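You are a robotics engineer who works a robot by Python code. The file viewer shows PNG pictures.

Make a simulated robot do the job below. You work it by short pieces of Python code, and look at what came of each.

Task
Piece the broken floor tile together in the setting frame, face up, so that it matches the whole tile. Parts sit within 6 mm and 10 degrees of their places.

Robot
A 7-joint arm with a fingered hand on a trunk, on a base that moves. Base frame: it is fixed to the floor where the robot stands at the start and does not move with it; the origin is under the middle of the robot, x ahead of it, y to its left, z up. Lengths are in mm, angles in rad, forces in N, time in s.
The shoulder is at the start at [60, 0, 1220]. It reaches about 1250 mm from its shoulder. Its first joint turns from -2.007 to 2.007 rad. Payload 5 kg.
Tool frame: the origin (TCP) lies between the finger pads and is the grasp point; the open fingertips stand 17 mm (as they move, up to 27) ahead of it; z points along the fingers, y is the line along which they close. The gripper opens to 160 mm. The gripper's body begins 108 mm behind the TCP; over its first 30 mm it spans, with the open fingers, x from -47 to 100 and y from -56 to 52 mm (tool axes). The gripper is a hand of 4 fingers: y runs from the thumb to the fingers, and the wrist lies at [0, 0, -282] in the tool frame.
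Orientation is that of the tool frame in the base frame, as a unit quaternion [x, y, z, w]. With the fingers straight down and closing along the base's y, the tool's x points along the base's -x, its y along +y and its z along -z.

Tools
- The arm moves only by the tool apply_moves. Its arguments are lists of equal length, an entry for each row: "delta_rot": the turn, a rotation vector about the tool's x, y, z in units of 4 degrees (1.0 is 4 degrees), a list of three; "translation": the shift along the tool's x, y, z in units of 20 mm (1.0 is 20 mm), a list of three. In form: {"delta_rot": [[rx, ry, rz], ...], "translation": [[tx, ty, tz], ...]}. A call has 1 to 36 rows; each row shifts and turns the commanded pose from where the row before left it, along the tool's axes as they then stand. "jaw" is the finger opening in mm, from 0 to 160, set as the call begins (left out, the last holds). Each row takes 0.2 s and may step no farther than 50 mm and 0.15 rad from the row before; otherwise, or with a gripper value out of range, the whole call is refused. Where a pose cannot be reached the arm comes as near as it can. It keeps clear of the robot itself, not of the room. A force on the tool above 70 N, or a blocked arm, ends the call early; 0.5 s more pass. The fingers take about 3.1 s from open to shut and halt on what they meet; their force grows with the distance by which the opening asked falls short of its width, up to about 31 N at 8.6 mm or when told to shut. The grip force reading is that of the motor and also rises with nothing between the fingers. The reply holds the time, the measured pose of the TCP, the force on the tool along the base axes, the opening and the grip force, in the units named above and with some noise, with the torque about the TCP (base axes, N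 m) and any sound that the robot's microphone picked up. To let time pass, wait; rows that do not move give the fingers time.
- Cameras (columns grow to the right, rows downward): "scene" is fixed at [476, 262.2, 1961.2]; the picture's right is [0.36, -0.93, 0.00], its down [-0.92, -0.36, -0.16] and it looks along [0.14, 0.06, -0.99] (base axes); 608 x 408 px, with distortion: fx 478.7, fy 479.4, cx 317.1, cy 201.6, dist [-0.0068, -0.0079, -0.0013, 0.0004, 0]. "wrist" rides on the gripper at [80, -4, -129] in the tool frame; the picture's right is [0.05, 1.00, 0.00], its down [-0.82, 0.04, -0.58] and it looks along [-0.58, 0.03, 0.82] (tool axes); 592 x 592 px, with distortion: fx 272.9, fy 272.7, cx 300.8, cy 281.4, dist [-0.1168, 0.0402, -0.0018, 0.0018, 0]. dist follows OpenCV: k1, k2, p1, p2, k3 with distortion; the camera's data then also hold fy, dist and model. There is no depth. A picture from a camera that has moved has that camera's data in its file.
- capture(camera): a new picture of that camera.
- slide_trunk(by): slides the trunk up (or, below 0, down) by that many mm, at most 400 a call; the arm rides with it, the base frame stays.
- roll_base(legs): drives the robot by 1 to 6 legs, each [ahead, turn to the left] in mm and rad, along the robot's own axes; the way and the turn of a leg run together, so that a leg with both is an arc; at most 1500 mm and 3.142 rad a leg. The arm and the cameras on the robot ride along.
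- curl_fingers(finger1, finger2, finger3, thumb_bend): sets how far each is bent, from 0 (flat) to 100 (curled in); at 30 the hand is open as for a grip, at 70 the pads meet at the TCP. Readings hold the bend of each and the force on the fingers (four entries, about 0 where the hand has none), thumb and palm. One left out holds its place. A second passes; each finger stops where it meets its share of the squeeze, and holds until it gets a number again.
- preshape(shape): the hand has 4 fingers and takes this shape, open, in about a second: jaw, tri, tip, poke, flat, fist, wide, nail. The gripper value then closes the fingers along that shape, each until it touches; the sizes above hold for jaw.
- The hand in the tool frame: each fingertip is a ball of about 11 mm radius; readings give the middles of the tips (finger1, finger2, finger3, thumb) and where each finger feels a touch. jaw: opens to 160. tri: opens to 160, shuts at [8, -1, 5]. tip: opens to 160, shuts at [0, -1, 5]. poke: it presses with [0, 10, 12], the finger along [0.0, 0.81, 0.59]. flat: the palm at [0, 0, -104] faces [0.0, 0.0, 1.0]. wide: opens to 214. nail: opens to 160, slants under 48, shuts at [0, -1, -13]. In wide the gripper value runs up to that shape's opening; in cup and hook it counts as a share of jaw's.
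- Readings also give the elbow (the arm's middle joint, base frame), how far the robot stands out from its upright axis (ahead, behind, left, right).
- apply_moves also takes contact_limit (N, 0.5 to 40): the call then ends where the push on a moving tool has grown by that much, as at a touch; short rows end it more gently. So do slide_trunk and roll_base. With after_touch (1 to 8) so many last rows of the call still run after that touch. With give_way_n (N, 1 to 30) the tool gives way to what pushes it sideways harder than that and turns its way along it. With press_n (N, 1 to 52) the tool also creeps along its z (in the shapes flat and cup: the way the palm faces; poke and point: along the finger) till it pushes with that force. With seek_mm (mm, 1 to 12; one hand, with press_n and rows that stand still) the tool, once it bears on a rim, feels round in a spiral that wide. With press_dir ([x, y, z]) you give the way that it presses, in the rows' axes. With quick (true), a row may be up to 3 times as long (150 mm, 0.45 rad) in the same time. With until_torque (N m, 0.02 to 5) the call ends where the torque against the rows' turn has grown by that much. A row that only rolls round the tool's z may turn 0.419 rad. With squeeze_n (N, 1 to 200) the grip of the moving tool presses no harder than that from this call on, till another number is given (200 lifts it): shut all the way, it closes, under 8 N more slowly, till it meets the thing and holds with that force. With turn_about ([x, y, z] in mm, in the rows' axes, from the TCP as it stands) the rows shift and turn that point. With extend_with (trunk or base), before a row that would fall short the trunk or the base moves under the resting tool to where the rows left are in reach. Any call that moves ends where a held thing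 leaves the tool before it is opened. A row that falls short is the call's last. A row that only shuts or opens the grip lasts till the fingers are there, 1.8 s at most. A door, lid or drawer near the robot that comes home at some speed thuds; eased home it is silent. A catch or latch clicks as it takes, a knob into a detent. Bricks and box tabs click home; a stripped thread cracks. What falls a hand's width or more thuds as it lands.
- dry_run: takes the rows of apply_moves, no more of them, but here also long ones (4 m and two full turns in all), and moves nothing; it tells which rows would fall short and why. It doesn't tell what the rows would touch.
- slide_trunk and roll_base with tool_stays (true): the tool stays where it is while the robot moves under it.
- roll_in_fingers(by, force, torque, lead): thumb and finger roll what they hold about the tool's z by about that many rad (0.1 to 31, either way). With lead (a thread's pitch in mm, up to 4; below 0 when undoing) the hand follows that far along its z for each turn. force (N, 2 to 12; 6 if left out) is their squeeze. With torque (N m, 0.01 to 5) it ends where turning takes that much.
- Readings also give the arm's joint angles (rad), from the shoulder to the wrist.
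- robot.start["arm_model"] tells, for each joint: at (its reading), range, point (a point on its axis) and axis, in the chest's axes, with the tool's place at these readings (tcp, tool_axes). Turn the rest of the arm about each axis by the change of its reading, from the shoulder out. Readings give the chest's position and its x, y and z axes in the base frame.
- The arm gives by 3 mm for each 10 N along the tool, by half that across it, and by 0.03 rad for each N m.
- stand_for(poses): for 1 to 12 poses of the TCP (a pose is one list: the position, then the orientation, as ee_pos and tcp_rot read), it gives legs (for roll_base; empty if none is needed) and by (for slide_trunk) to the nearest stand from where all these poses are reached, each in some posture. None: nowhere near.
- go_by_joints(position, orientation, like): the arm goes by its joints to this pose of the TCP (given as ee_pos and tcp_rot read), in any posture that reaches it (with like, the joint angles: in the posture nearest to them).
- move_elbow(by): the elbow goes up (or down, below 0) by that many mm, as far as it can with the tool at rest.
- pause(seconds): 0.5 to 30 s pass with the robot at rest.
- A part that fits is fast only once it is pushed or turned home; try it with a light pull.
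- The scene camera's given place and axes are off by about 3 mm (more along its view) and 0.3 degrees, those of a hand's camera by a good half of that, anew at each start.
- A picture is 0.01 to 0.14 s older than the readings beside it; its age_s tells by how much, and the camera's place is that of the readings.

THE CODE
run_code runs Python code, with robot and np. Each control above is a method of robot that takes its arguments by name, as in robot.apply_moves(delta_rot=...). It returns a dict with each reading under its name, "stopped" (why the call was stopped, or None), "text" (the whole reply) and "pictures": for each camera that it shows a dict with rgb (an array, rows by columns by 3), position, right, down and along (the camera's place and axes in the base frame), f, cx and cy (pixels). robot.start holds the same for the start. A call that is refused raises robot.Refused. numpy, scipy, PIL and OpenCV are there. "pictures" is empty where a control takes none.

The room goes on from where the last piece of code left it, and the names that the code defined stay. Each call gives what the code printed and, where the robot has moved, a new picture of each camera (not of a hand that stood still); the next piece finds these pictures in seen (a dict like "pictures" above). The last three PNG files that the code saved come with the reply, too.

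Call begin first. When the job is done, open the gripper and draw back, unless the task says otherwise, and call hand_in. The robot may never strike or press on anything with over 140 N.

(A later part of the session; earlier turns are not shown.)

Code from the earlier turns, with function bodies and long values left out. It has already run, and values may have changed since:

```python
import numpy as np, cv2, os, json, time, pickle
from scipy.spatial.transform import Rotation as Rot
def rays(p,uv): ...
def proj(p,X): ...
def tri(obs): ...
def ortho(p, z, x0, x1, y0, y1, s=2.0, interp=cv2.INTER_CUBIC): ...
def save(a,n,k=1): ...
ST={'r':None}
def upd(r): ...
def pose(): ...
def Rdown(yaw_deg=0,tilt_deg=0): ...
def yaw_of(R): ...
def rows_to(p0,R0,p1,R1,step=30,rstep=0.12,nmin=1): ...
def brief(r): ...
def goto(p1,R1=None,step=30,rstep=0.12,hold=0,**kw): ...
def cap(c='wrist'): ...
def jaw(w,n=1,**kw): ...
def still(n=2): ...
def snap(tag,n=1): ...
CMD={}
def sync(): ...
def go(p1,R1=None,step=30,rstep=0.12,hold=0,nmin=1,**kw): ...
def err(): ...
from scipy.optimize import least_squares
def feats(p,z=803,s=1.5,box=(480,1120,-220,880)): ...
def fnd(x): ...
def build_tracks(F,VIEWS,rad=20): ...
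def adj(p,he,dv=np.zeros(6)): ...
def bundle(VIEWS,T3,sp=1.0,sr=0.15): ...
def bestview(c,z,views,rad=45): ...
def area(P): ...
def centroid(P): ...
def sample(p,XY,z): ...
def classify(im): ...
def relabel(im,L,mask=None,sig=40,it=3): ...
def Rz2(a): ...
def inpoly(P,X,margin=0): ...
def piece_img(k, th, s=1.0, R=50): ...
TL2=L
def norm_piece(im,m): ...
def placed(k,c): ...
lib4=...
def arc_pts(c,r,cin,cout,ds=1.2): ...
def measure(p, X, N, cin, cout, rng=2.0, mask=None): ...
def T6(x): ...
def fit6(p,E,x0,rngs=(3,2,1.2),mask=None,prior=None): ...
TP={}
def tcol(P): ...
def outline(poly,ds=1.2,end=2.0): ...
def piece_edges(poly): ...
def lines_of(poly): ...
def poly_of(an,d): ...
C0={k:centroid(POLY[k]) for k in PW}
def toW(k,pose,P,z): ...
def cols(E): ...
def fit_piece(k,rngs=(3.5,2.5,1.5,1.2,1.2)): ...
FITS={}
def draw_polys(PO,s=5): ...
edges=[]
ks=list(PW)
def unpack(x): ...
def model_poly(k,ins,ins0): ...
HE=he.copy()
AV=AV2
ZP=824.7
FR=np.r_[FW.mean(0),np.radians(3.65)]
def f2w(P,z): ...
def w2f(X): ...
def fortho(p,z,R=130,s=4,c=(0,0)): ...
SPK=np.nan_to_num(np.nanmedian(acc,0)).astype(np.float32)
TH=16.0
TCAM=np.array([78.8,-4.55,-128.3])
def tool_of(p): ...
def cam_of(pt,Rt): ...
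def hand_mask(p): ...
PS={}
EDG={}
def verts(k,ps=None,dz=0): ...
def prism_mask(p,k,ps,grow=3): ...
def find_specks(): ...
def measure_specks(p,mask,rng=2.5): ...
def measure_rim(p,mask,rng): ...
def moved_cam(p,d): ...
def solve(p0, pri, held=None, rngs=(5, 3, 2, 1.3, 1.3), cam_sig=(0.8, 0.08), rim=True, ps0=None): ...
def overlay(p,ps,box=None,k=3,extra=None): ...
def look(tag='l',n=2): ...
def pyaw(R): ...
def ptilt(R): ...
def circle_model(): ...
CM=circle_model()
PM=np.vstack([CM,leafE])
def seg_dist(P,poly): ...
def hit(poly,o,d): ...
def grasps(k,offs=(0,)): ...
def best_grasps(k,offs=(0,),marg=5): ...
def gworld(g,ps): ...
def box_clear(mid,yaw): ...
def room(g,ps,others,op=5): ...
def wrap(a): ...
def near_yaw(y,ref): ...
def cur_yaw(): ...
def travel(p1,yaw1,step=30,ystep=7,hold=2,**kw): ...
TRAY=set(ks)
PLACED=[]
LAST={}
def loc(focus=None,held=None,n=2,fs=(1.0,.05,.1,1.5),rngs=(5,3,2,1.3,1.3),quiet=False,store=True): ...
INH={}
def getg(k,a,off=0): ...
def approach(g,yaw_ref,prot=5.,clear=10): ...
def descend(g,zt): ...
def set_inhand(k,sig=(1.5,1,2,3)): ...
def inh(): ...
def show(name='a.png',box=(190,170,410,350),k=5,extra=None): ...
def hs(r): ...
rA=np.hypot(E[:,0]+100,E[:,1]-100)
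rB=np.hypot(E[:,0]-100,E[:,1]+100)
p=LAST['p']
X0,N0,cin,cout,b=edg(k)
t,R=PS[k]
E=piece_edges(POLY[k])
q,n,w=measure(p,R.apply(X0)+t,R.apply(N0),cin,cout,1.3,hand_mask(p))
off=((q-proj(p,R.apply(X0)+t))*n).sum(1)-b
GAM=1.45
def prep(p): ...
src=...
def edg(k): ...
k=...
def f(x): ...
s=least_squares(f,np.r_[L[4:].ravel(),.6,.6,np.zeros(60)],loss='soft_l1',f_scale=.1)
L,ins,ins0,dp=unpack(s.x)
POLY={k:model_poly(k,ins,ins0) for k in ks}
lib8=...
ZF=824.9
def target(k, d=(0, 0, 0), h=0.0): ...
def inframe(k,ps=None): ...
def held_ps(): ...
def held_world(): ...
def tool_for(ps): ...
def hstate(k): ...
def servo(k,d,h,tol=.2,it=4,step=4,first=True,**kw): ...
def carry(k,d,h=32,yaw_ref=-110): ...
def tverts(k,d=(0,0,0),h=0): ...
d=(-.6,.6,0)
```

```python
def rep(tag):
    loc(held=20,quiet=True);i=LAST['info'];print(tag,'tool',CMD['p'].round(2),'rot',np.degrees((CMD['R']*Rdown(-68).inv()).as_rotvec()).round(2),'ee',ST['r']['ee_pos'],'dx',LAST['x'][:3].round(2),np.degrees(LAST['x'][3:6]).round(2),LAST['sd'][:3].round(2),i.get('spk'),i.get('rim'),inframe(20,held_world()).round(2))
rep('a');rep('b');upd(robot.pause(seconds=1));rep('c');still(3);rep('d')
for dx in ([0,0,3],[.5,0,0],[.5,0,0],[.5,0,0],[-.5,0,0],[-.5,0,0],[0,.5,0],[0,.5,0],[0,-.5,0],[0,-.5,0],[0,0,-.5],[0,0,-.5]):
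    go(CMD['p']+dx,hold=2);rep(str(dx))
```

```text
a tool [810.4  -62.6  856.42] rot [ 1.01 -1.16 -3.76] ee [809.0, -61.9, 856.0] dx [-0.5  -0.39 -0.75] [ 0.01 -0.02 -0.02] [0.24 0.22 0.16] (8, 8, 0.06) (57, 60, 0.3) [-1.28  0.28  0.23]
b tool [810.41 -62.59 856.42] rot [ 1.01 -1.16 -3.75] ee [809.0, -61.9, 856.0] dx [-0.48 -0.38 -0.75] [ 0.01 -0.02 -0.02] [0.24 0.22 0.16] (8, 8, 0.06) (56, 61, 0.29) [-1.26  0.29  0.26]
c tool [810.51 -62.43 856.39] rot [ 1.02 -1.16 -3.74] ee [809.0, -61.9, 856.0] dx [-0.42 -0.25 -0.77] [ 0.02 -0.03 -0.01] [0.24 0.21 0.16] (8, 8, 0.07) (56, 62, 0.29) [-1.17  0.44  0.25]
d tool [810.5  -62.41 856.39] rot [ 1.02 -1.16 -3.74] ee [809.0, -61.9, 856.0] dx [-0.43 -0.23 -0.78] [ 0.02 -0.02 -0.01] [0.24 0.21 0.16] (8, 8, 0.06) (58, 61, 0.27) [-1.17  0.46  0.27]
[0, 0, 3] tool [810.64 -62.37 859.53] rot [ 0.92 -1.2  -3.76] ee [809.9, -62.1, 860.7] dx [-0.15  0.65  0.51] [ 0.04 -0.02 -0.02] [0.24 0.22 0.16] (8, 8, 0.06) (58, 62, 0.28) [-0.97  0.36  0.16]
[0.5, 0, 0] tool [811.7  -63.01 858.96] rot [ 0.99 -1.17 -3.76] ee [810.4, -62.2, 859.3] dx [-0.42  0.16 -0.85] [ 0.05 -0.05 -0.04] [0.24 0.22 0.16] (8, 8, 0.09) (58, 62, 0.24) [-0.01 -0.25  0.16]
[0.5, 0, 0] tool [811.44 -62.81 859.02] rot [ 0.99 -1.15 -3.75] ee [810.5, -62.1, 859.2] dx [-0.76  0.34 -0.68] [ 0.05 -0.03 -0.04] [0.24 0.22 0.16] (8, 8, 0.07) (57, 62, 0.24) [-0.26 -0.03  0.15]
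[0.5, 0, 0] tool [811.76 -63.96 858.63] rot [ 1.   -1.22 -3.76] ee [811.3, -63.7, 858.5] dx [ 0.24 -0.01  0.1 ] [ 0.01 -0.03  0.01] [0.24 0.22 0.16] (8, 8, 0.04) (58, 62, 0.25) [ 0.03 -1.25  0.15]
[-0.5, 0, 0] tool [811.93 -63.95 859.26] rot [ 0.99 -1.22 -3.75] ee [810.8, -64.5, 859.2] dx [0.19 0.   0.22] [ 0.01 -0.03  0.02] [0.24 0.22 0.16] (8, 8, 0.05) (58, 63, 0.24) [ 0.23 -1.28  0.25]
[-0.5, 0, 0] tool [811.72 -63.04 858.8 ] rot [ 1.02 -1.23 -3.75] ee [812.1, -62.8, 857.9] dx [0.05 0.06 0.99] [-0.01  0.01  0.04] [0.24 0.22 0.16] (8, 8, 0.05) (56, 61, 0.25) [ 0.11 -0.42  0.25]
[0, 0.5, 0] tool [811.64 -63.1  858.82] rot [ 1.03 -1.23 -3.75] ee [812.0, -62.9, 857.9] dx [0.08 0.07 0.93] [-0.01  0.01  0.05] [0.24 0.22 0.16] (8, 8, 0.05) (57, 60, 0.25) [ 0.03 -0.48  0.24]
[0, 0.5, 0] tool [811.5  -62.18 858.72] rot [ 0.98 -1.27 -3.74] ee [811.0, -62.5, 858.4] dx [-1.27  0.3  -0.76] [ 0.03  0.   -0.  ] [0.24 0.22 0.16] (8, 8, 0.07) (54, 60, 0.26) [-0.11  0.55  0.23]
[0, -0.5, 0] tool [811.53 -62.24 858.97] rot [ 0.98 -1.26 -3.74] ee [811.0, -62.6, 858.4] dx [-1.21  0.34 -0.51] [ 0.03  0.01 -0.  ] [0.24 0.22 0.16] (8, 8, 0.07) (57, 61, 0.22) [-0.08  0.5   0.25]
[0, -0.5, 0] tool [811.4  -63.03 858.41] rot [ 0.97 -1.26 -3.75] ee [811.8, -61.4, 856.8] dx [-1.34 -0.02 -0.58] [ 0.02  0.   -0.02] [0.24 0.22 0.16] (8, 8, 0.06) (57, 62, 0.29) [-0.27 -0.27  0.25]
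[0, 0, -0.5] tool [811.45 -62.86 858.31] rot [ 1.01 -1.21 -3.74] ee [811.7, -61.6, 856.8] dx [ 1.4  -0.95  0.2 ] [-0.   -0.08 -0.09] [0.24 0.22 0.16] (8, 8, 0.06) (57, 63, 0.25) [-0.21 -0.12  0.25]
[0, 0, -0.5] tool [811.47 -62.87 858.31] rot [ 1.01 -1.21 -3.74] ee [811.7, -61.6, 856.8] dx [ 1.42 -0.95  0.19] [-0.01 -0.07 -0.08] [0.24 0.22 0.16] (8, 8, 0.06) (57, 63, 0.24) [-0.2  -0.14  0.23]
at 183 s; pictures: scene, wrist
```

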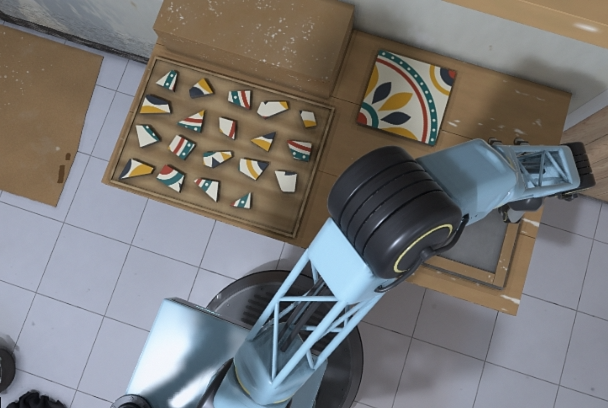

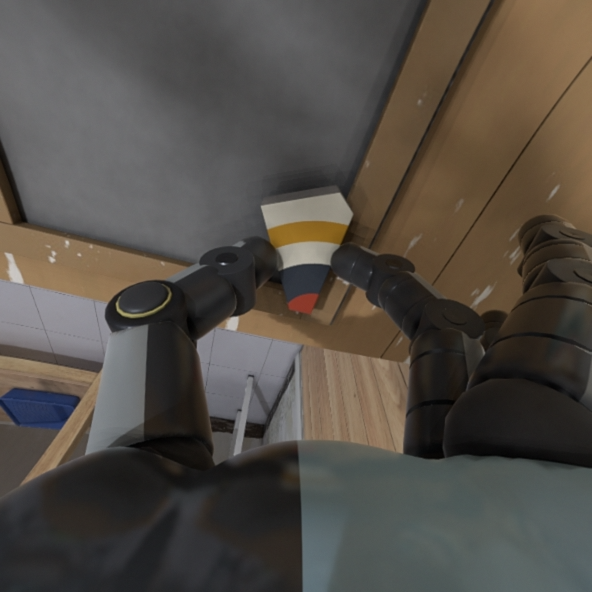

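```python
def servo(k,d,h,tol=.3,it=6,step=4,first=True,tilt=False,gain=.7,htol=.6,**kw):
    r=ST['r']
    for i in range(it):
        ps=held_world();e=inframe(k,ps)-np.array(d);eh=ps[0][2]-ZF-TH-h
        if not(first and i==0) and np.abs(e[:2]).max()<tol and abs(e[2])<max(tol*1.3,.4) and abs(eh)<htol: break
        if tilt: pt,Rt=tool_for(target(k,d,h))
        else:
            Rt=Rot.from_euler('z',-e[2] if abs(e[2])>.2 else 0,degrees=True)*CMD['R'];pt=target(k,d,h)[0]-Rt.apply(held_ps()[0])
        dp=pt-CMD['p'];dp=np.where(np.abs(dp)<1.5,dp*gain,dp)
        r=go(CMD['p']+dp,Rt,step=step,hold=3,**kw)
        loc(held=k,quiet=True,n=1);print('  ',hstate(k),'F',r.get('mean force',r['force']),r['stopped'] or '')
        if r['stopped']: break
    return r
servo(20,(-1,1,0),8,tol=.45)
r=servo(20,(-1,1,0),2.3,it=1,step=1.5,contact_limit=2);print(hs(r))
show(box=(150,130,450,380),k=4)
```

```text
held 20: d [-0.11  0.53  0.2 ] h 7.68 tilt [-0.18 -0.1 ] inhand [3.25 1.18 6.25] F [0.34, 0.23, -1.18] 
   held 20: d [-0.95  0.15 -0.18] h 7.16 tilt [-0.36 -0.3 ] inhand [3.21 1.21 6.36] F [0.17, -0.06, -0.54] 
   held 20: d [-1.09  1.1  -0.17] h 7.76 tilt [-0.31 -0.33] inhand [3.25 1.21 6.28] F [0.23, 0.4, -0.87] 
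   held 20: d [-0.83  1.59 -0.21] h 3.27 tilt [-0.33 -0.23] inhand [3.24 1.2  6.31] F [0.12, -0.35, -0.95] 
open 133.1 gf 6.0 bend [8.0, 62.0, 6.0, 63.0] ff [0.1, 6.2, 0.1, 0.0, 5.8, 0.0] tips [[29.6, 118.3, -10.5], [0.7, 25.7, 5.9], [-30.5, 120.9, -13.2], [-0.6, -25.7, 4.0]]
at 187 s; pictures: scene, wrist, a.png
```

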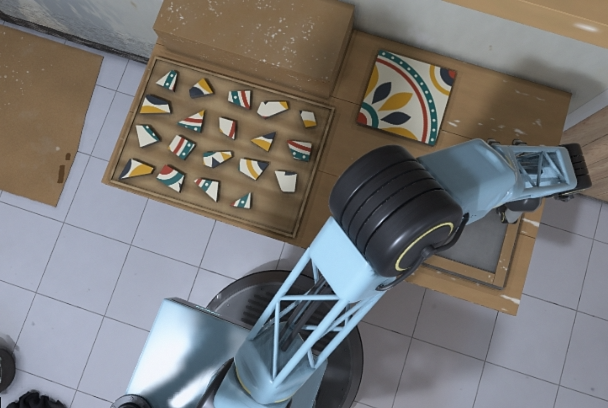

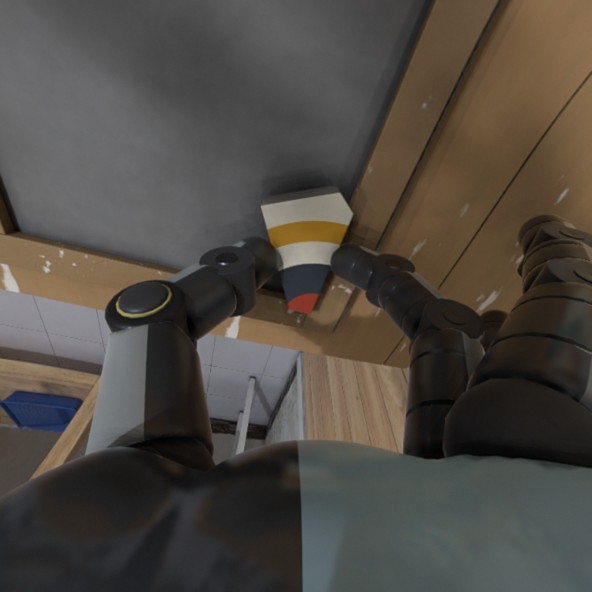

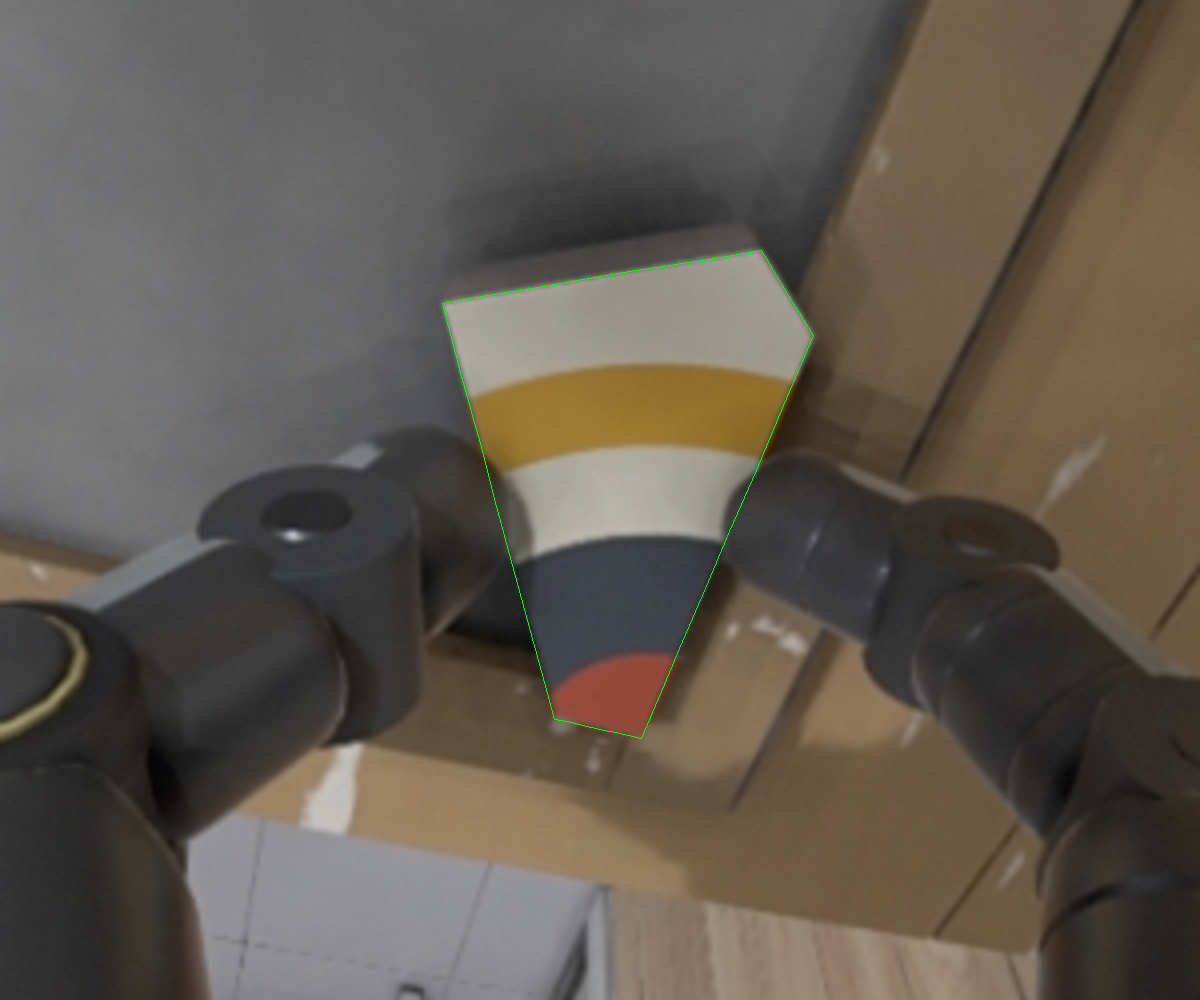

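```python
def nudge(k,da=0,db=0,dz=0,dyaw=0,hold=3,**kw):
    ps=held_world();Rz=Rot.from_euler('z',dyaw,degrees=True)
    pt=ps[0]+Rz.apply(CMD['p']-ps[0])+np.r_[Rz2(FR[2])@[da,db],dz]
    r=go(pt,Rz*CMD['R'],step=2,hold=hold,**kw);loc(held=k,quiet=True,n=1)
    F=np.array(r.get('mean force',r['force']));print('  ',hstate(k),'Fab',(F[:2]@Rz2(FR[2])).round(1),'Fz',F[2],r['finger forces'][1],r['finger forces'][4],r['stopped'] or '');return r
nudge(20,.6,-1,-1)
nudge(20,.6,-.8,-.4)
nudge(20,.4,-.6,0)
```

```text
held 20: d [-0.53  0.57 -0.19] h 1.98 tilt [-0.27 -0.32] inhand [3.33 1.17 6.12] Fab [-0.1 -0.2] Fz -0.71 6.1 5.7 
   held 20: d [-0.03 -0.67 -0.22] h 1.04 tilt [-0.4  -0.03] inhand [3.11 1.21 6.57] Fab [-0.   0.2] Fz -0.85 6.1 5.9 
   held 20: d [ 0.12 -0.78 -0.21] h 0.55 tilt [-0.44 -0.02] inhand [3.08 1.23 6.64] Fab [-0.1  0.2] Fz -0.65 6.1 5.9
at 190 s; pictures: scene, wrist
```

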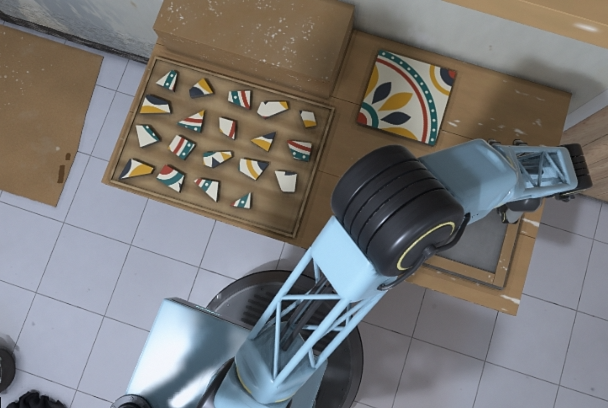

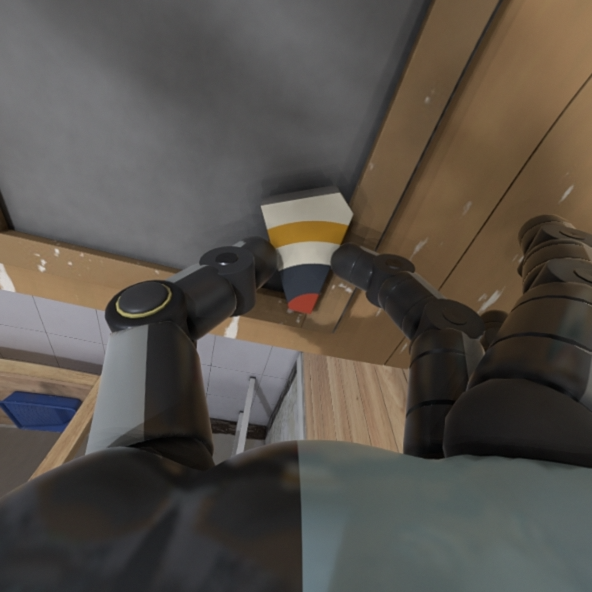

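```python
nudge(20,.8,-.4,0)
nudge(20,.5,-.4,0)
r=upd(robot.curl_fingers(finger1=0,finger3=0,finger2=59,thumb_bend=60));print(hs(r))
r=still(3);print(hs(r))
PS[20]=held_world();PS[20]=(np.r_[PS[20][0][:2],ZF+TH],Rot.from_euler('z',pyaw(PS[20][1]),degrees=True));PLACED.append(20)
loc(20,fs=(1.5,1,.1,2));print(inframe(20),PS[20][0][2]-ZF);show(box=(150,130,450,380),k=4)
```

```text
held 20: d [ 0.75 -0.5  -0.31] h 0.76 tilt [-0.17 -0.38] inhand [3.25 1.09 6.43] Fab [-0.7 -0.2] Fz -0.82 6.0 6.2 
   held 20: d [ 1.02 -1.03 -0.38] h 1.02 tilt [ 0.89 -0.52] inhand [3.46 0.71 6.75] Fab [-2.6  0.6] Fz -0.68 5.2 7.2 
open 139.4 gf 0.1 bend [8.0, 60.0, 6.0, 60.0] ff [0.0, 0.0, 0.0, 0.0, 0.0, 0.0] tips [[29.6, 118.3, -10.5], [-0.7, 32.5, 5.6], [-29.7, 120.4, -11.8], [-0.1, -32.5, 4.2]]
open 139.4 gf 0.1 bend [8.0, 59.0, 6.0, 60.0] ff [0.0, 0.0, 0.1, 0.0, 0.0, 0.0] tips [[29.6, 118.3, -10.5], [-0.7, 32.5, 5.6], [-29.7, 120.4, -11.8], [-0.1, -32.5, 4.2]]
  loc tool [813.95 -63.85 848.89] err [ 0.69 -0.06  0.28] [-0.02 -0.11  0.03] sd [0.16 0.18 0.14] {20: (229, 247, 0.17), 'spk': (13, 13, 0.05)}
[ 0.88252379 -0.57179661 -0.0602227 ] 15.281640453428395
at 194 s; pictures: scene, wrist, a.png
```

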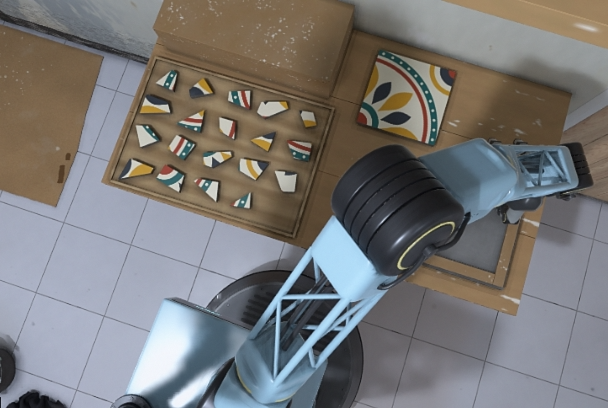

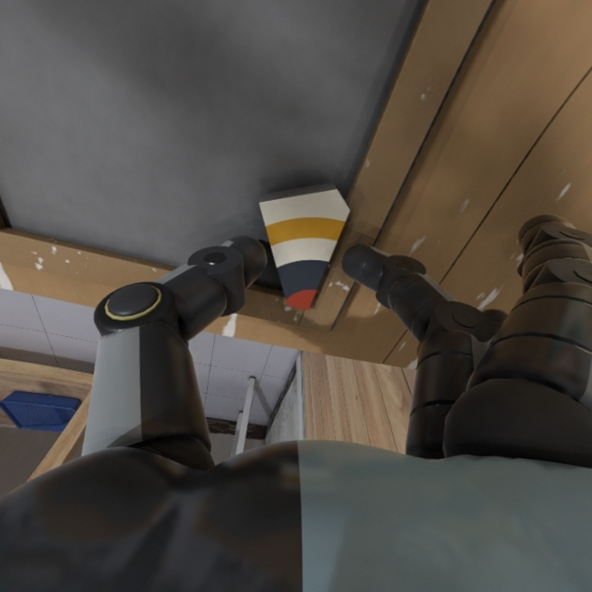

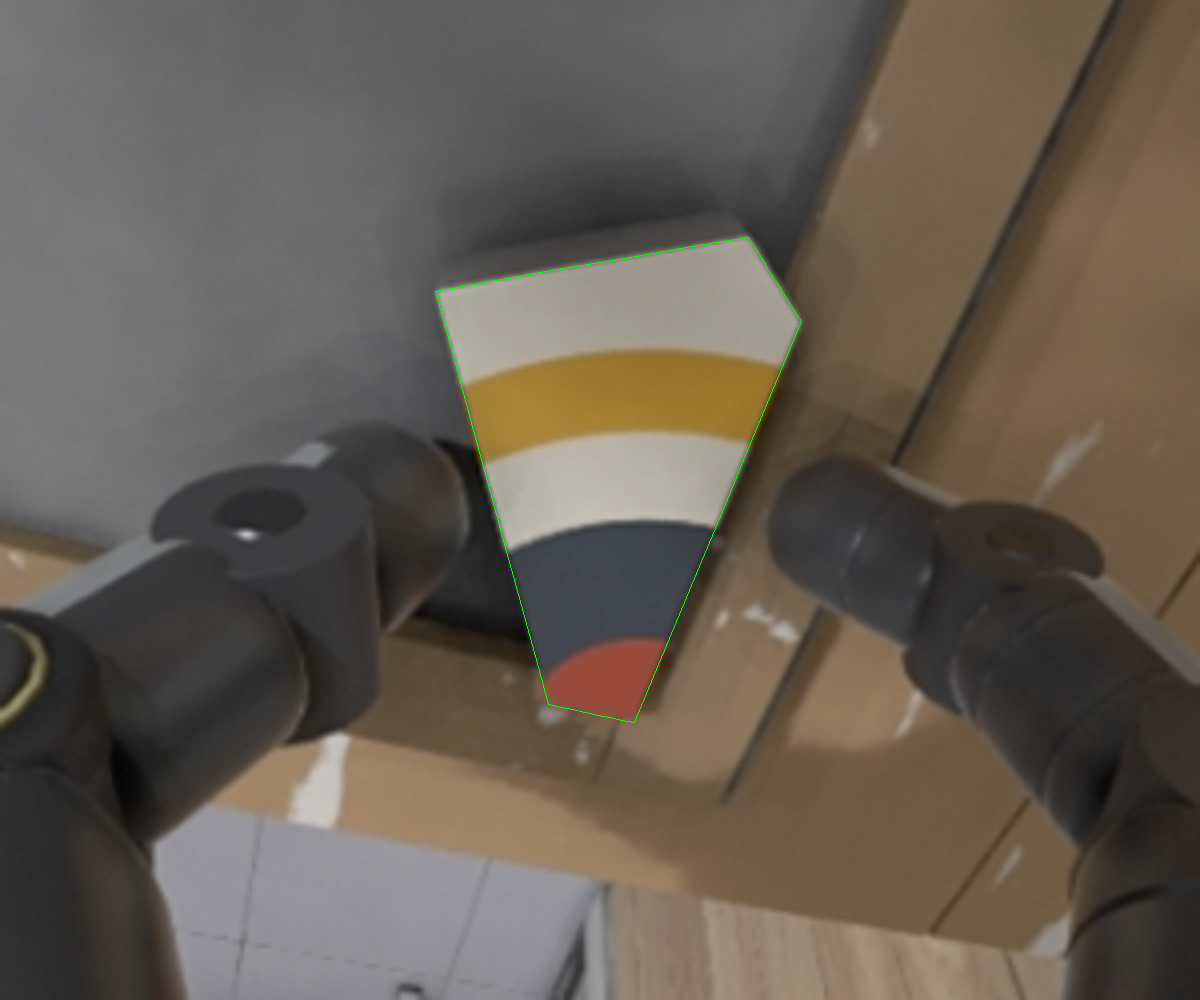

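```python
go(CMD['p']+[0,0,25],step=6)
res=[]
for P,yw in (([790,-60,880],-68),([800,-60,880],-150),([760,-60,880],-10),([810,-10,880],-90)):
    travel(P,yw);loc(20,fs=(1.,1,.1,1),store=False,quiet=True);t,R=LAST['ps'][20];c=LAST['p']['position'];res.append((c,(t-c)/np.linalg.norm(t-c)));print(t.round(2),inframe(20,(t,R)).round(2),LAST['info'])
A_=sum(np.eye(3)-np.outer(d,d) for c,d in res);b_=sum((np.eye(3)-np.outer(d,d))@c for c,d in res);X=np.linalg.solve(A_,b_);print(X,w2f(X)-C0[20],[((np.eye(3)-np.outer(d,d))@(X-c)).round(2) for c,d in res])
```

```text
[812.7  -59.67 840.32] [ 0.74 -0.5  -0.09] {20: (205, 247, 0.1), 'spk': (16, 16, 0.07), 'rim': (104, 108, 0.22)}
[812.96 -59.77 840.28] [ 0.99 -0.62 -0.11] {20: (214, 247, 0.16), 'spk': (26, 26, 0.06), 'rim': (89, 152, 0.27)}
[812.62 -59.8  840.36] [ 0.65 -0.63 -0.02] {20: (231, 247, 0.09), 'spk': (13, 13, 0.05), 'rim': (87, 97, 0.19)}
[812.83 -59.66 840.18] [ 0.87 -0.5   0.01] {20: (218, 247, 0.09), 'spk': (18, 18, 0.08), 'rim': (111, 153, 0.31)}
[812.85118889 -59.82175656 839.99306539] [ 0.87767799 -0.66526526] [array([ 0.03, -0.01,  0.02]), array([-0.01,  0.02, -0.  ]), array([-0.03,  0.  , -0.03]), array([ 0.01, -0.02,  0.01])]
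at 209 s; pictures: scene, wrist
```

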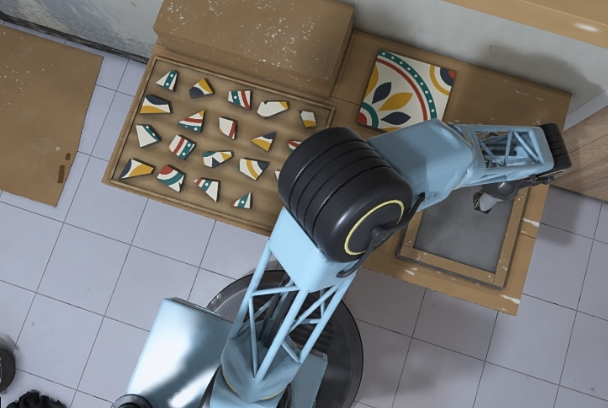

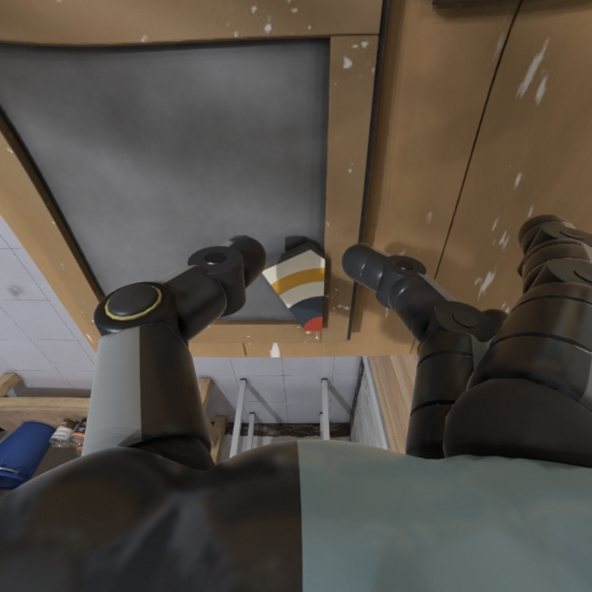

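```python
ZF=824.0;PS[20]=(np.r_[X[:2],840.],Rot.from_euler('z',FR[2]+np.radians(-.05)))
from scipy.optimize import linprog
lib9=r'''
def contacts():
    out=[]
    for e in edges:
        k=e['k'];P=POLY[k];a,b=P[e['i']],P[(e['i']+1)%len(P)];an=L[e['l'],0];N=np.array([np.cos(an),np.sin(an)])*e['s'];T=np.array([-N[1],N[0]])
        if e['l']<4: out+=[(k,0,v,N,100.15-v@N) for v in(a,b)];continue
        for f in edges:
            if f['l']!=e['l'] or f['s']==e['s'] or f['k']<k: continue
            Q=POLY[f['k']];c,d=Q[f['i']],Q[(f['i']+1)%len(Q)];lo,hi=max(min(a@T,b@T),min(c@T,d@T)),min(max(a@T,b@T),max(c@T,d@T))
            if hi-lo>0: out+=[(k,f['k'],(a@N)*N+t*T,N,(c-a)@N) for t in(lo,hi)]
    return out
CON=contacts()
def jac(k,v,N): r=v-C0[k];return np.array([N[0],N[1],np.radians(1)*(r[0]*N[1]-r[1]*N[0])])
def gaps(k,d,D):
    out={}
    for a,b,v,N,g0 in CON:
        if k not in(a,b): continue
        o=b if a==k else a
        if o and o not in D: continue
        da=d if a==k else D[a];g=g0-jac(a,v,N)@da
        if b: g+=jac(b,v,N)@(d if b==k else D[b])
        key=o if o else 'w%+d%+d'%(round(N[0]),round(N[1]));out.setdefault(key,[]).append(round(float(g),1))
    return out
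def plan(order,gap=.5,dmax=2.2,back=2.5,cmax=2.2):
    D={k:inframe(k) for k in PLACED if k not in order};n=len(order);ix={k:i for i,k in enumerate(order)};nv=10*n+1;A=[];B=[]
    def add(terms,rhs):
        r=np.zeros(nv)
        for i,c in terms: r[i:i+len(c)]+=c
        A.append(r);B.append(rhs)
    for a,b,v,N,g0 in CON:
        ia,ib=ix.get(a,-1),ix.get(b,-1)
        if ia<0 and ib<0: continue
        if ia<ib: a,b,N,ia,ib=b,a,-N,ib,ia
        rhs=g0;t=[]
        if b in D: rhs+=jac(b,v,N)@D[b]
        elif b: t=[(10*ib,-jac(b,v,N))]
        add([(10*ia,jac(a,v,N))]+t,rhs-(gap if b else .1))
        add([(10*ia+3,jac(a,v,N)),(10*ia+6,[1.])]+t,rhs)
    c=np.zeros(nv);bd=[]
    for i in range(n):
        for th in np.arange(8)*np.pi/4:
            u=np.array([np.cos(th),np.sin(th)]);add([(10*i,u),(10*i+7,[-1.])],0);add([(10*i+3,u),(10*i,-u),(10*i+8,[-1.])],0)
        add([(10*i+2,[1.]),(10*i+9,[-1.])],0);add([(10*i+2,[-1.]),(10*i+9,[-1.])],0)
        add([(10*i+5,[1.]),(10*i+2,[-1.])],0);add([(10*i+5,[-1.]),(10*i+2,[1.])],0)
        add([(nv-1,[1.]),(10*i+6,[-1.])],0)
        bd+=[(None,None)]*2+[(-2,2)]+[(None,None)]*3+[(None,cmax),(0,dmax),(0,back),(0,2)];c[10*i+6:10*i+10]=[-1,.12,.05,1.5]
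    c[-1]=-8;s=linprog(c,np.array(A),np.array(B),bounds=bd+[(None,None)])
    if s.x is None: print(s.message);return None
    return {k:(s.x[10*i:10*i+3],s.x[10*i+3:10*i+6],s.x[10*i+6]) for k,i in ix.items()}
def grip(g,extra=3):
    k=g['k'];before=PS[k];b=float(70-(g['w']-5)/4+extra)
    r=upd(robot.curl_fingers(finger1=0,finger3=0,finger2=b,thumb_bend=b));r=still(4);print('  grip',hs(r))
    set_inhand(k);INH['bias']=0.;loc(held=k,quiet=True,rngs=(7,5,3,2,1.3,1.3))
    INH['bias']=PS[k][0][2]-before[0][2];t,R=held_world()
    print('  on tray: bias %.2f shift %s turn %.2f tilt %s inhand %s'%(INH['bias'],(t-before[0]).round(2),wrap(pyaw(R)-pyaw(before[1])),ptilt(R).round(2),held_ps()[0].round(2)),LAST['info'][k])
    return r
def lift(k):
    r=go(CMD['p']+[0,0,26],step=5,hold=3);loc(held=k,quiet=True);t,R=held_world();TRAY.discard(k)
    print('  lifted: z %.1f tilt %s inhand %s F %s'%(t[2],ptilt(R).round(2),held_ps()[0].round(2),r.get('mean force')),LAST['info'][k],r['finger forces'],r['bend']);return r
'''
open('lib9.py','w').write(lib9);exec(lib9)
ORDER=[14,11,12,5,17,13,2,3,6,10,4,19,18,9,16,15,1,7,8]
PL=plan(ORDER)
for k,v in PL.items(): print(k,v[0].round(1),v[1].round(1),round(v[2],2))
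go(CMD['p']*[1,1,0]+[0,0,930]);r=upd(robot.preshape(shape='tip'))
g=getg(14,17);zt=approach(g,-90,prot=6);descend(g,zt);grip(g);show('a.png',(100,50,592,400),3)
```

```text
14 [ 0.3 -0.6 -0. ] [-1.2  1.5 -0. ] 2.2
11 [ 0.8 -0.4 -0. ] [-0.8  1.5 -0. ] 2.2
12 [-0.  -0.6 -0. ] [ 1.5  1.5 -0. ] 2.2
5 [-0.5 -1.3 -0. ] [ 1.5  0.3 -0. ] 2.2
17 [-0.5  0.1 -0. ] [ 1.5 -1.5 -0. ] 2.2
13 [-0.6  0.8 -0. ] [ 1.5 -0.7 -0. ] 2.2
2 [-0. -0. -0.] [ 1.1 -0.5 -0. ] 1.87
3 [-0.8 -0.6 -0. ] [ 0.5  1.5 -0. ] 2.2
6 [-0.4  0.6 -0. ] [ 0.8 -1.5 -0. ] 2.2
10 [ 0.3  0.3 -0. ] [-1.5 -1.5 -0. ] 2.2
4 [-0.6  0.6 -0. ] [-0.3 -1.9 -0. ] 2.2
19 [-0.4  0.6 -0. ] [-1.5 -1.9 -0. ] 2.2
18 [ 0.1  0.3 -0. ] [-0.7  0.6 -0. ] 1.4
9 [-0.9  1.7 -0. ] [ 0.7  0.6 -0. ] 2.2
16 [-0.3  1.4 -0. ] [-0.6  0.7 -0. ] 1.4
15 [-0.5  0.2 -0. ] [ 0.8  0.2 -0. ] 2.1
1 [ 1.2  0.5 -0. ] [-0.6 -0.2 -0. ] 2.2
7 [-1.3 -0.6 -0. ] [ 0.4  0.3 -0. ] 2.2
8 [-0. -0. -0.] [-0.2 -0.8 -0. ] 2.2
  loc tool [661.13 512.6  859.35] err [ 2.27 -3.25 -4.35] [-0.31  0.06  0.27] sd [0.18 0.15 0.11] {14: (212, 239, 0.09)}
  loc tool [657.75 516.22 848.27] err [-1.03  0.41  1.57] [ 0.32 -0.16 -0.27] sd [0.17 0.14 0.1 ] {14: (222, 239, 0.09)}
  loc tool [657.39 516.39 830.97] err [-1.43  0.6  -0.73] [-0.35  0.12  0.26] sd [0.16 0.13 0.1 ] {14: (214, 239, 0.09)}
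  loc tool [659.5  515.   832.75] err [ 0.65 -0.83  1.05] [ 0.36 -0.22 -0.27] sd [0.16 0.13 0.1 ] {14: (221, 239, 0.09)}
  loc tool [658.53 516.58 830.98] err [-0.27  0.8  -0.72] [0.13 0.26 0.21] sd [0.16 0.13 0.1 ] {14: (217, 239, 0.09)}
  grip open 124.8 gf 4.2 bend [11.0, 58.0, 1.0, 64.0] ff [0.0, 4.2, 0.1, 0.1, 5.0, 0.0] tips [[30.0, 111.9, -5.1], [0.2, 33.2, 8.1], [-30.0, 125.2, -16.2], [1.0, -24.3, 4.3]]
  on tray: bias 0.78 shift [ 5.23 -0.34 -0.  ] turn 0.40 tilt [ 1.44 -0.14] inhand [-3.42  6.88  6.72] (178, 239, 0.08)
at 225 s; pictures: scene, wrist, a.png
```

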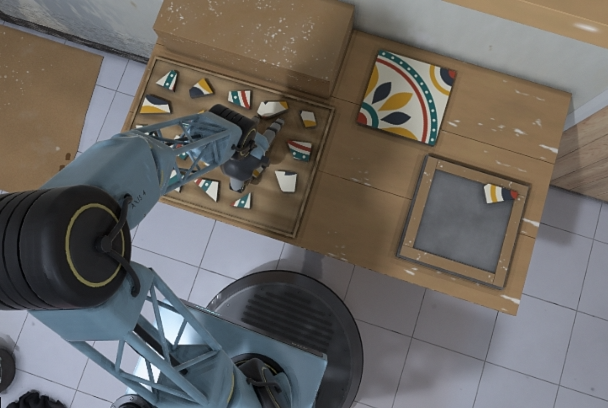

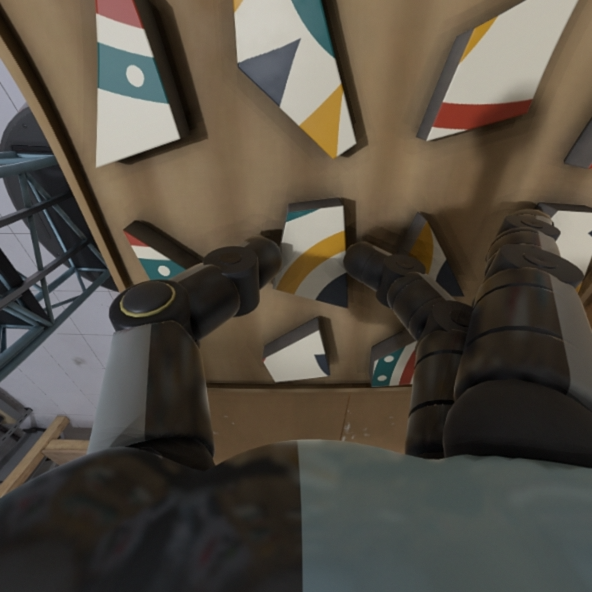

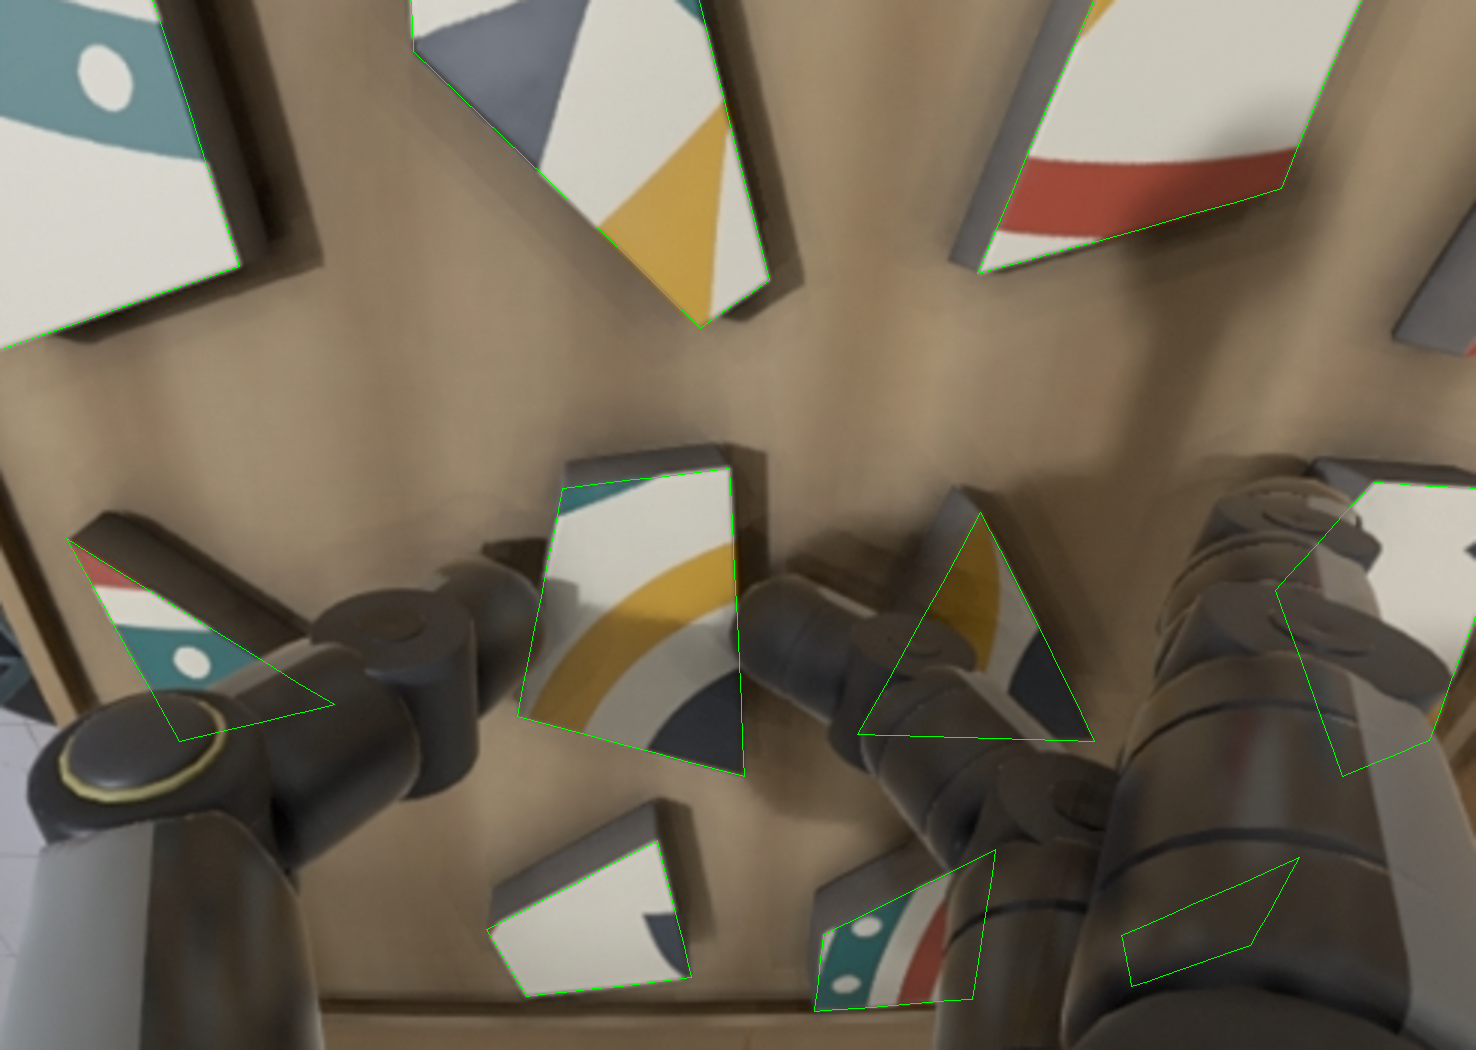

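```python
r=still(3);print(hs(r))
r=upd(robot.curl_fingers(finger2=55,thumb_bend=59));print(hs(r));r=still(2);print(hs(r))
t,R=held_world();PS[14]=(np.r_[t[:2],ZP],Rot.from_euler('z',pyaw(R),degrees=True))
go(CMD['p']+[0,0,40],step=8,hold=1)
r=upd(robot.preshape(shape='tip'))
for w in (50,35,28,24,20,15,10,5):
    r=jaw(w,5);print(w,hs(r))
r=jaw(50,6);print(hs(r))
r=upd(robot.curl_fingers(finger2=63,thumb_bend=63));print(hs(r));r=still(4);print(hs(r))
r=upd(robot.curl_fingers(finger1=0,finger3=0,finger2=66,thumb_bend=66));print(hs(r));r=still(4);print(hs(r))
r=jaw(50,6);print(hs(r),r['shape'])
```

```text
open 124.8 gf 5.0 bend [11.0, 58.0, 1.0, 64.0] ff [0.0, 4.2, 0.0, 0.0, 4.9, 0.0] tips [[30.0, 112.1, -4.4], [0.2, 33.2, 8.1], [-30.0, 125.2, -16.2], [1.0, -24.3, 4.3]]
open 131.4 gf 0.1 bend [14.0, 55.0, 1.0, 59.0] ff [0.0, 0.1, 0.1, 0.0, 0.0, 0.1] tips [[30.1, 109.0, -2.4], [-0.2, 40.7, 7.0], [-30.0, 125.2, -16.2], [0.0, -35.1, 4.9]]
open 135.5 gf 0.1 bend [11.0, 55.0, 1.0, 59.0] ff [0.0, 0.0, 0.0, 0.1, 0.0, 0.1] tips [[30.4, 113.2, -4.8], [-0.2, 40.7, 7.0], [-30.0, 125.2, -16.2], [0.0, -35.1, 4.9]]
50 open 50.8 gf 0.0 bend [2.0, 58.0, 2.0, 57.0] ff [0.0, 0.0, 0.0, 0.0, 0.0, 0.1] tips [[30.0, 122.8, -12.8], [0.6, 34.7, 6.5], [-30.7, 122.6, -13.2], [-0.3, -37.4, 3.5]]
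35 open 35.6 gf 0.0 bend [2.0, 61.0, 7.0, 61.0] ff [0.0, 0.0, 0.1, 0.0, 0.1, 0.0] tips [[30.4, 124.6, -15.2], [0.1, 28.3, 7.0], [-30.7, 117.5, -7.8], [0.2, -30.6, 3.5]]
28 open 27.7 gf 0.0 bend [2.0, 63.0, 1.0, 63.0] ff [0.0, 0.0, 0.0, 0.0, 0.0, 0.0] tips [[30.4, 124.6, -15.2], [0.5, 25.4, 5.9], [-29.9, 125.0, -14.6], [0.2, -26.8, 4.3]]
24 open 24.7 gf 0.1 bend [2.0, 64.0, 2.0, 64.0] ff [0.0, 0.1, 0.0, 0.0, 0.0, 0.0] tips [[29.8, 124.6, -15.5], [-0.2, 22.9, 6.0], [-30.1, 122.9, -12.7], [0.4, -25.3, 3.8]]
20 open 19.3 gf 0.0 bend [1.0, 65.0, 1.0, 65.0] ff [0.1, 0.1, 0.1, 0.0, 0.0, 0.0] tips [[30.0, 124.8, -14.9], [0.3, 19.8, 6.8], [-30.2, 125.5, -14.8], [-0.3, -22.8, 4.2]]
15 open 14.5 gf 0.0 bend [1.0, 66.0, 2.0, 66.0] ff [0.0, 0.0, 0.1, 0.0, 0.0, 0.0] tips [[30.0, 124.8, -14.9], [-0.1, 17.8, 7.3], [-29.5, 123.2, -13.3], [0.0, -20.9, 3.8]]
10 open 10.2 gf 0.1 bend [2.0, 68.0, 3.0, 68.0] ff [0.0, 0.0, 0.1, 0.0, 0.1, 0.0] tips [[29.6, 123.6, -14.2], [-0.6, 14.5, 6.1], [-30.0, 121.7, -11.4], [-0.5, -17.9, 3.9]]
5 open 4.6 gf 0.1 bend [3.0, 69.0, 1.0, 69.0] ff [0.0, 0.0, 0.0, 0.0, 0.0, 0.1] tips [[30.6, 122.2, -12.2], [-0.1, 13.2, 6.1], [-30.1, 125.1, -14.8], [-0.2, -15.5, 4.2]]
open 49.3 gf 0.0 bend [3.0, 58.0, 1.0, 58.0] ff [0.0, 0.1, 0.0, 0.0, 0.0, 0.0] tips [[30.6, 122.2, -12.2], [-0.2, 35.7, 5.4], [-30.1, 125.1, -14.8], [-0.4, -37.5, 4.2]]
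open 137.6 gf 0.1 bend [3.0, 62.0, 1.0, 63.0] ff [0.0, 0.0, 0.0, 0.0, 0.0, 0.0] tips [[30.6, 122.2, -12.2], [0.3, 26.2, 6.6], [-30.1, 125.1, -14.8], [-0.2, -26.7, 4.0]]
open 137.6 gf 0.1 bend [3.0, 63.0, 1.0, 63.0] ff [0.0, 0.0, 0.0, 0.0, 0.1, 0.0] tips [[30.6, 122.2, -12.2], [0.3, 24.4, 5.7], [-30.1, 125.1, -14.8], [-0.2, -26.7, 4.0]]
open 124.8 gf 0.0 bend [9.0, 66.0, 0.0, 66.0] ff [0.0, 0.0, 0.0, 0.1, 0.0, 0.0] tips [[30.0, 114.8, -7.2], [0.3, 19.1, 5.8], [-29.9, 125.4, -16.0], [0.7, -21.3, 4.0]]
open 118.5 gf 0.0 bend [14.0, 66.0, 0.0, 66.0] ff [0.0, 0.0, 0.1, 0.0, 0.1, 0.0] tips [[29.7, 109.2, -2.1], [0.5, 17.8, 6.0], [-29.9, 125.4, -16.0], [0.7, -21.3, 4.0]]
open 49.5 gf 0.1 bend [1.0, 58.0, 1.0, 58.0] ff [0.0, 0.0, 0.0, 0.0, 0.0, 0.1] tips [[29.6, 124.6, -15.0], [-0.9, 34.8, 5.9], [-30.2, 125.0, -15.8], [0.0, -36.5, 3.8]] tip
at 253 s; pictures: scene, wrist
```

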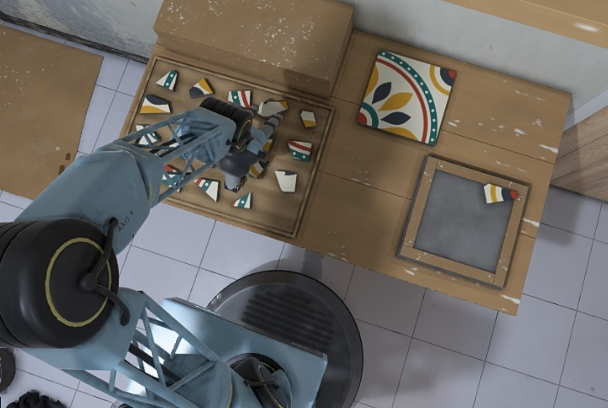

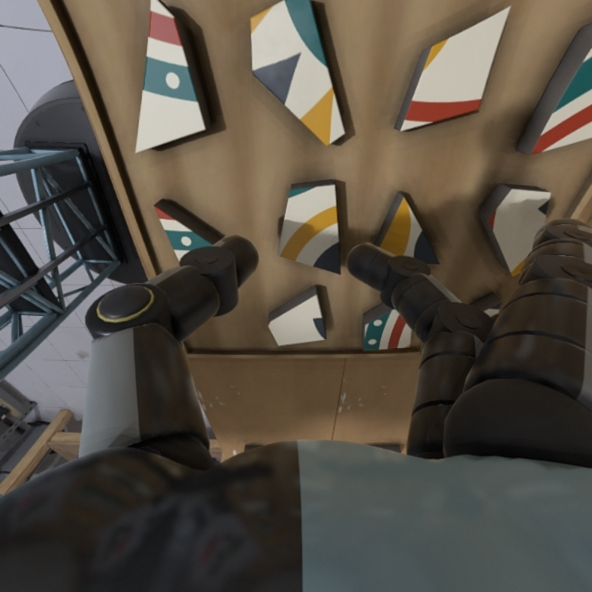

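```python
for b in (3,6,9):
    r=upd(robot.curl_fingers(finger1=b,finger3=b));o=[r['bend']]
    for i in range(4): r=still(2);o.append(r['bend'])
    r=upd(robot.curl_fingers(finger2=63,thumb_bend=63));o.append(r['bend'])
    for i in range(3): r=still(2);o.append(r['bend'])
    r=upd(robot.curl_fingers(finger2=58,thumb_bend=58));o.append(r['bend'])
    print(b,[(int(a[0]),int(a[2])) for a in o],r['fingertips'])
r=jaw(50,6);print(hs(r),r['shape'])
```

```text
3 [(4, 5), (3, 4), (3, 3), (3, 3), (3, 3), (3, 3), (3, 3), (3, 3), (3, 3), (3, 3)] [[30.6, 123.2, -12.9], [-0.2, 36.5, 5.6], [-29.5, 123.8, -13.2], [-0.8, -38.7, 4.6]]
6 [(7, 7), (6, 6), (6, 6), (6, 6), (6, 6), (6, 6), (6, 6), (6, 6), (6, 6), (6, 6)] [[30.3, 119.8, -10.7], [0.8, 34.0, 5.9], [-30.3, 119.7, -10.3], [0.0, -38.3, 4.1]]
9 [(9, 7), (9, 14), (9, 14), (9, 10), (9, 14), (9, 12), (9, 14), (9, 11), (9, 14), (9, 12)] [[30.0, 115.8, -8.2], [0.1, 36.2, 6.3], [-30.0, 111.2, -4.1], [0.1, -40.2, 4.5]]
open 50.0 gf 0.1 bend [1.0, 58.0, 2.0, 58.0] ff [0.0, 0.0, 0.0, 0.1, 0.1, 0.0] tips [[29.8, 124.6, -14.7], [0.1, 34.7, 6.3], [-31.1, 123.9, -14.1], [0.1, -38.3, 3.6]] tip
at 278 s; pictures: scene, wrist
```

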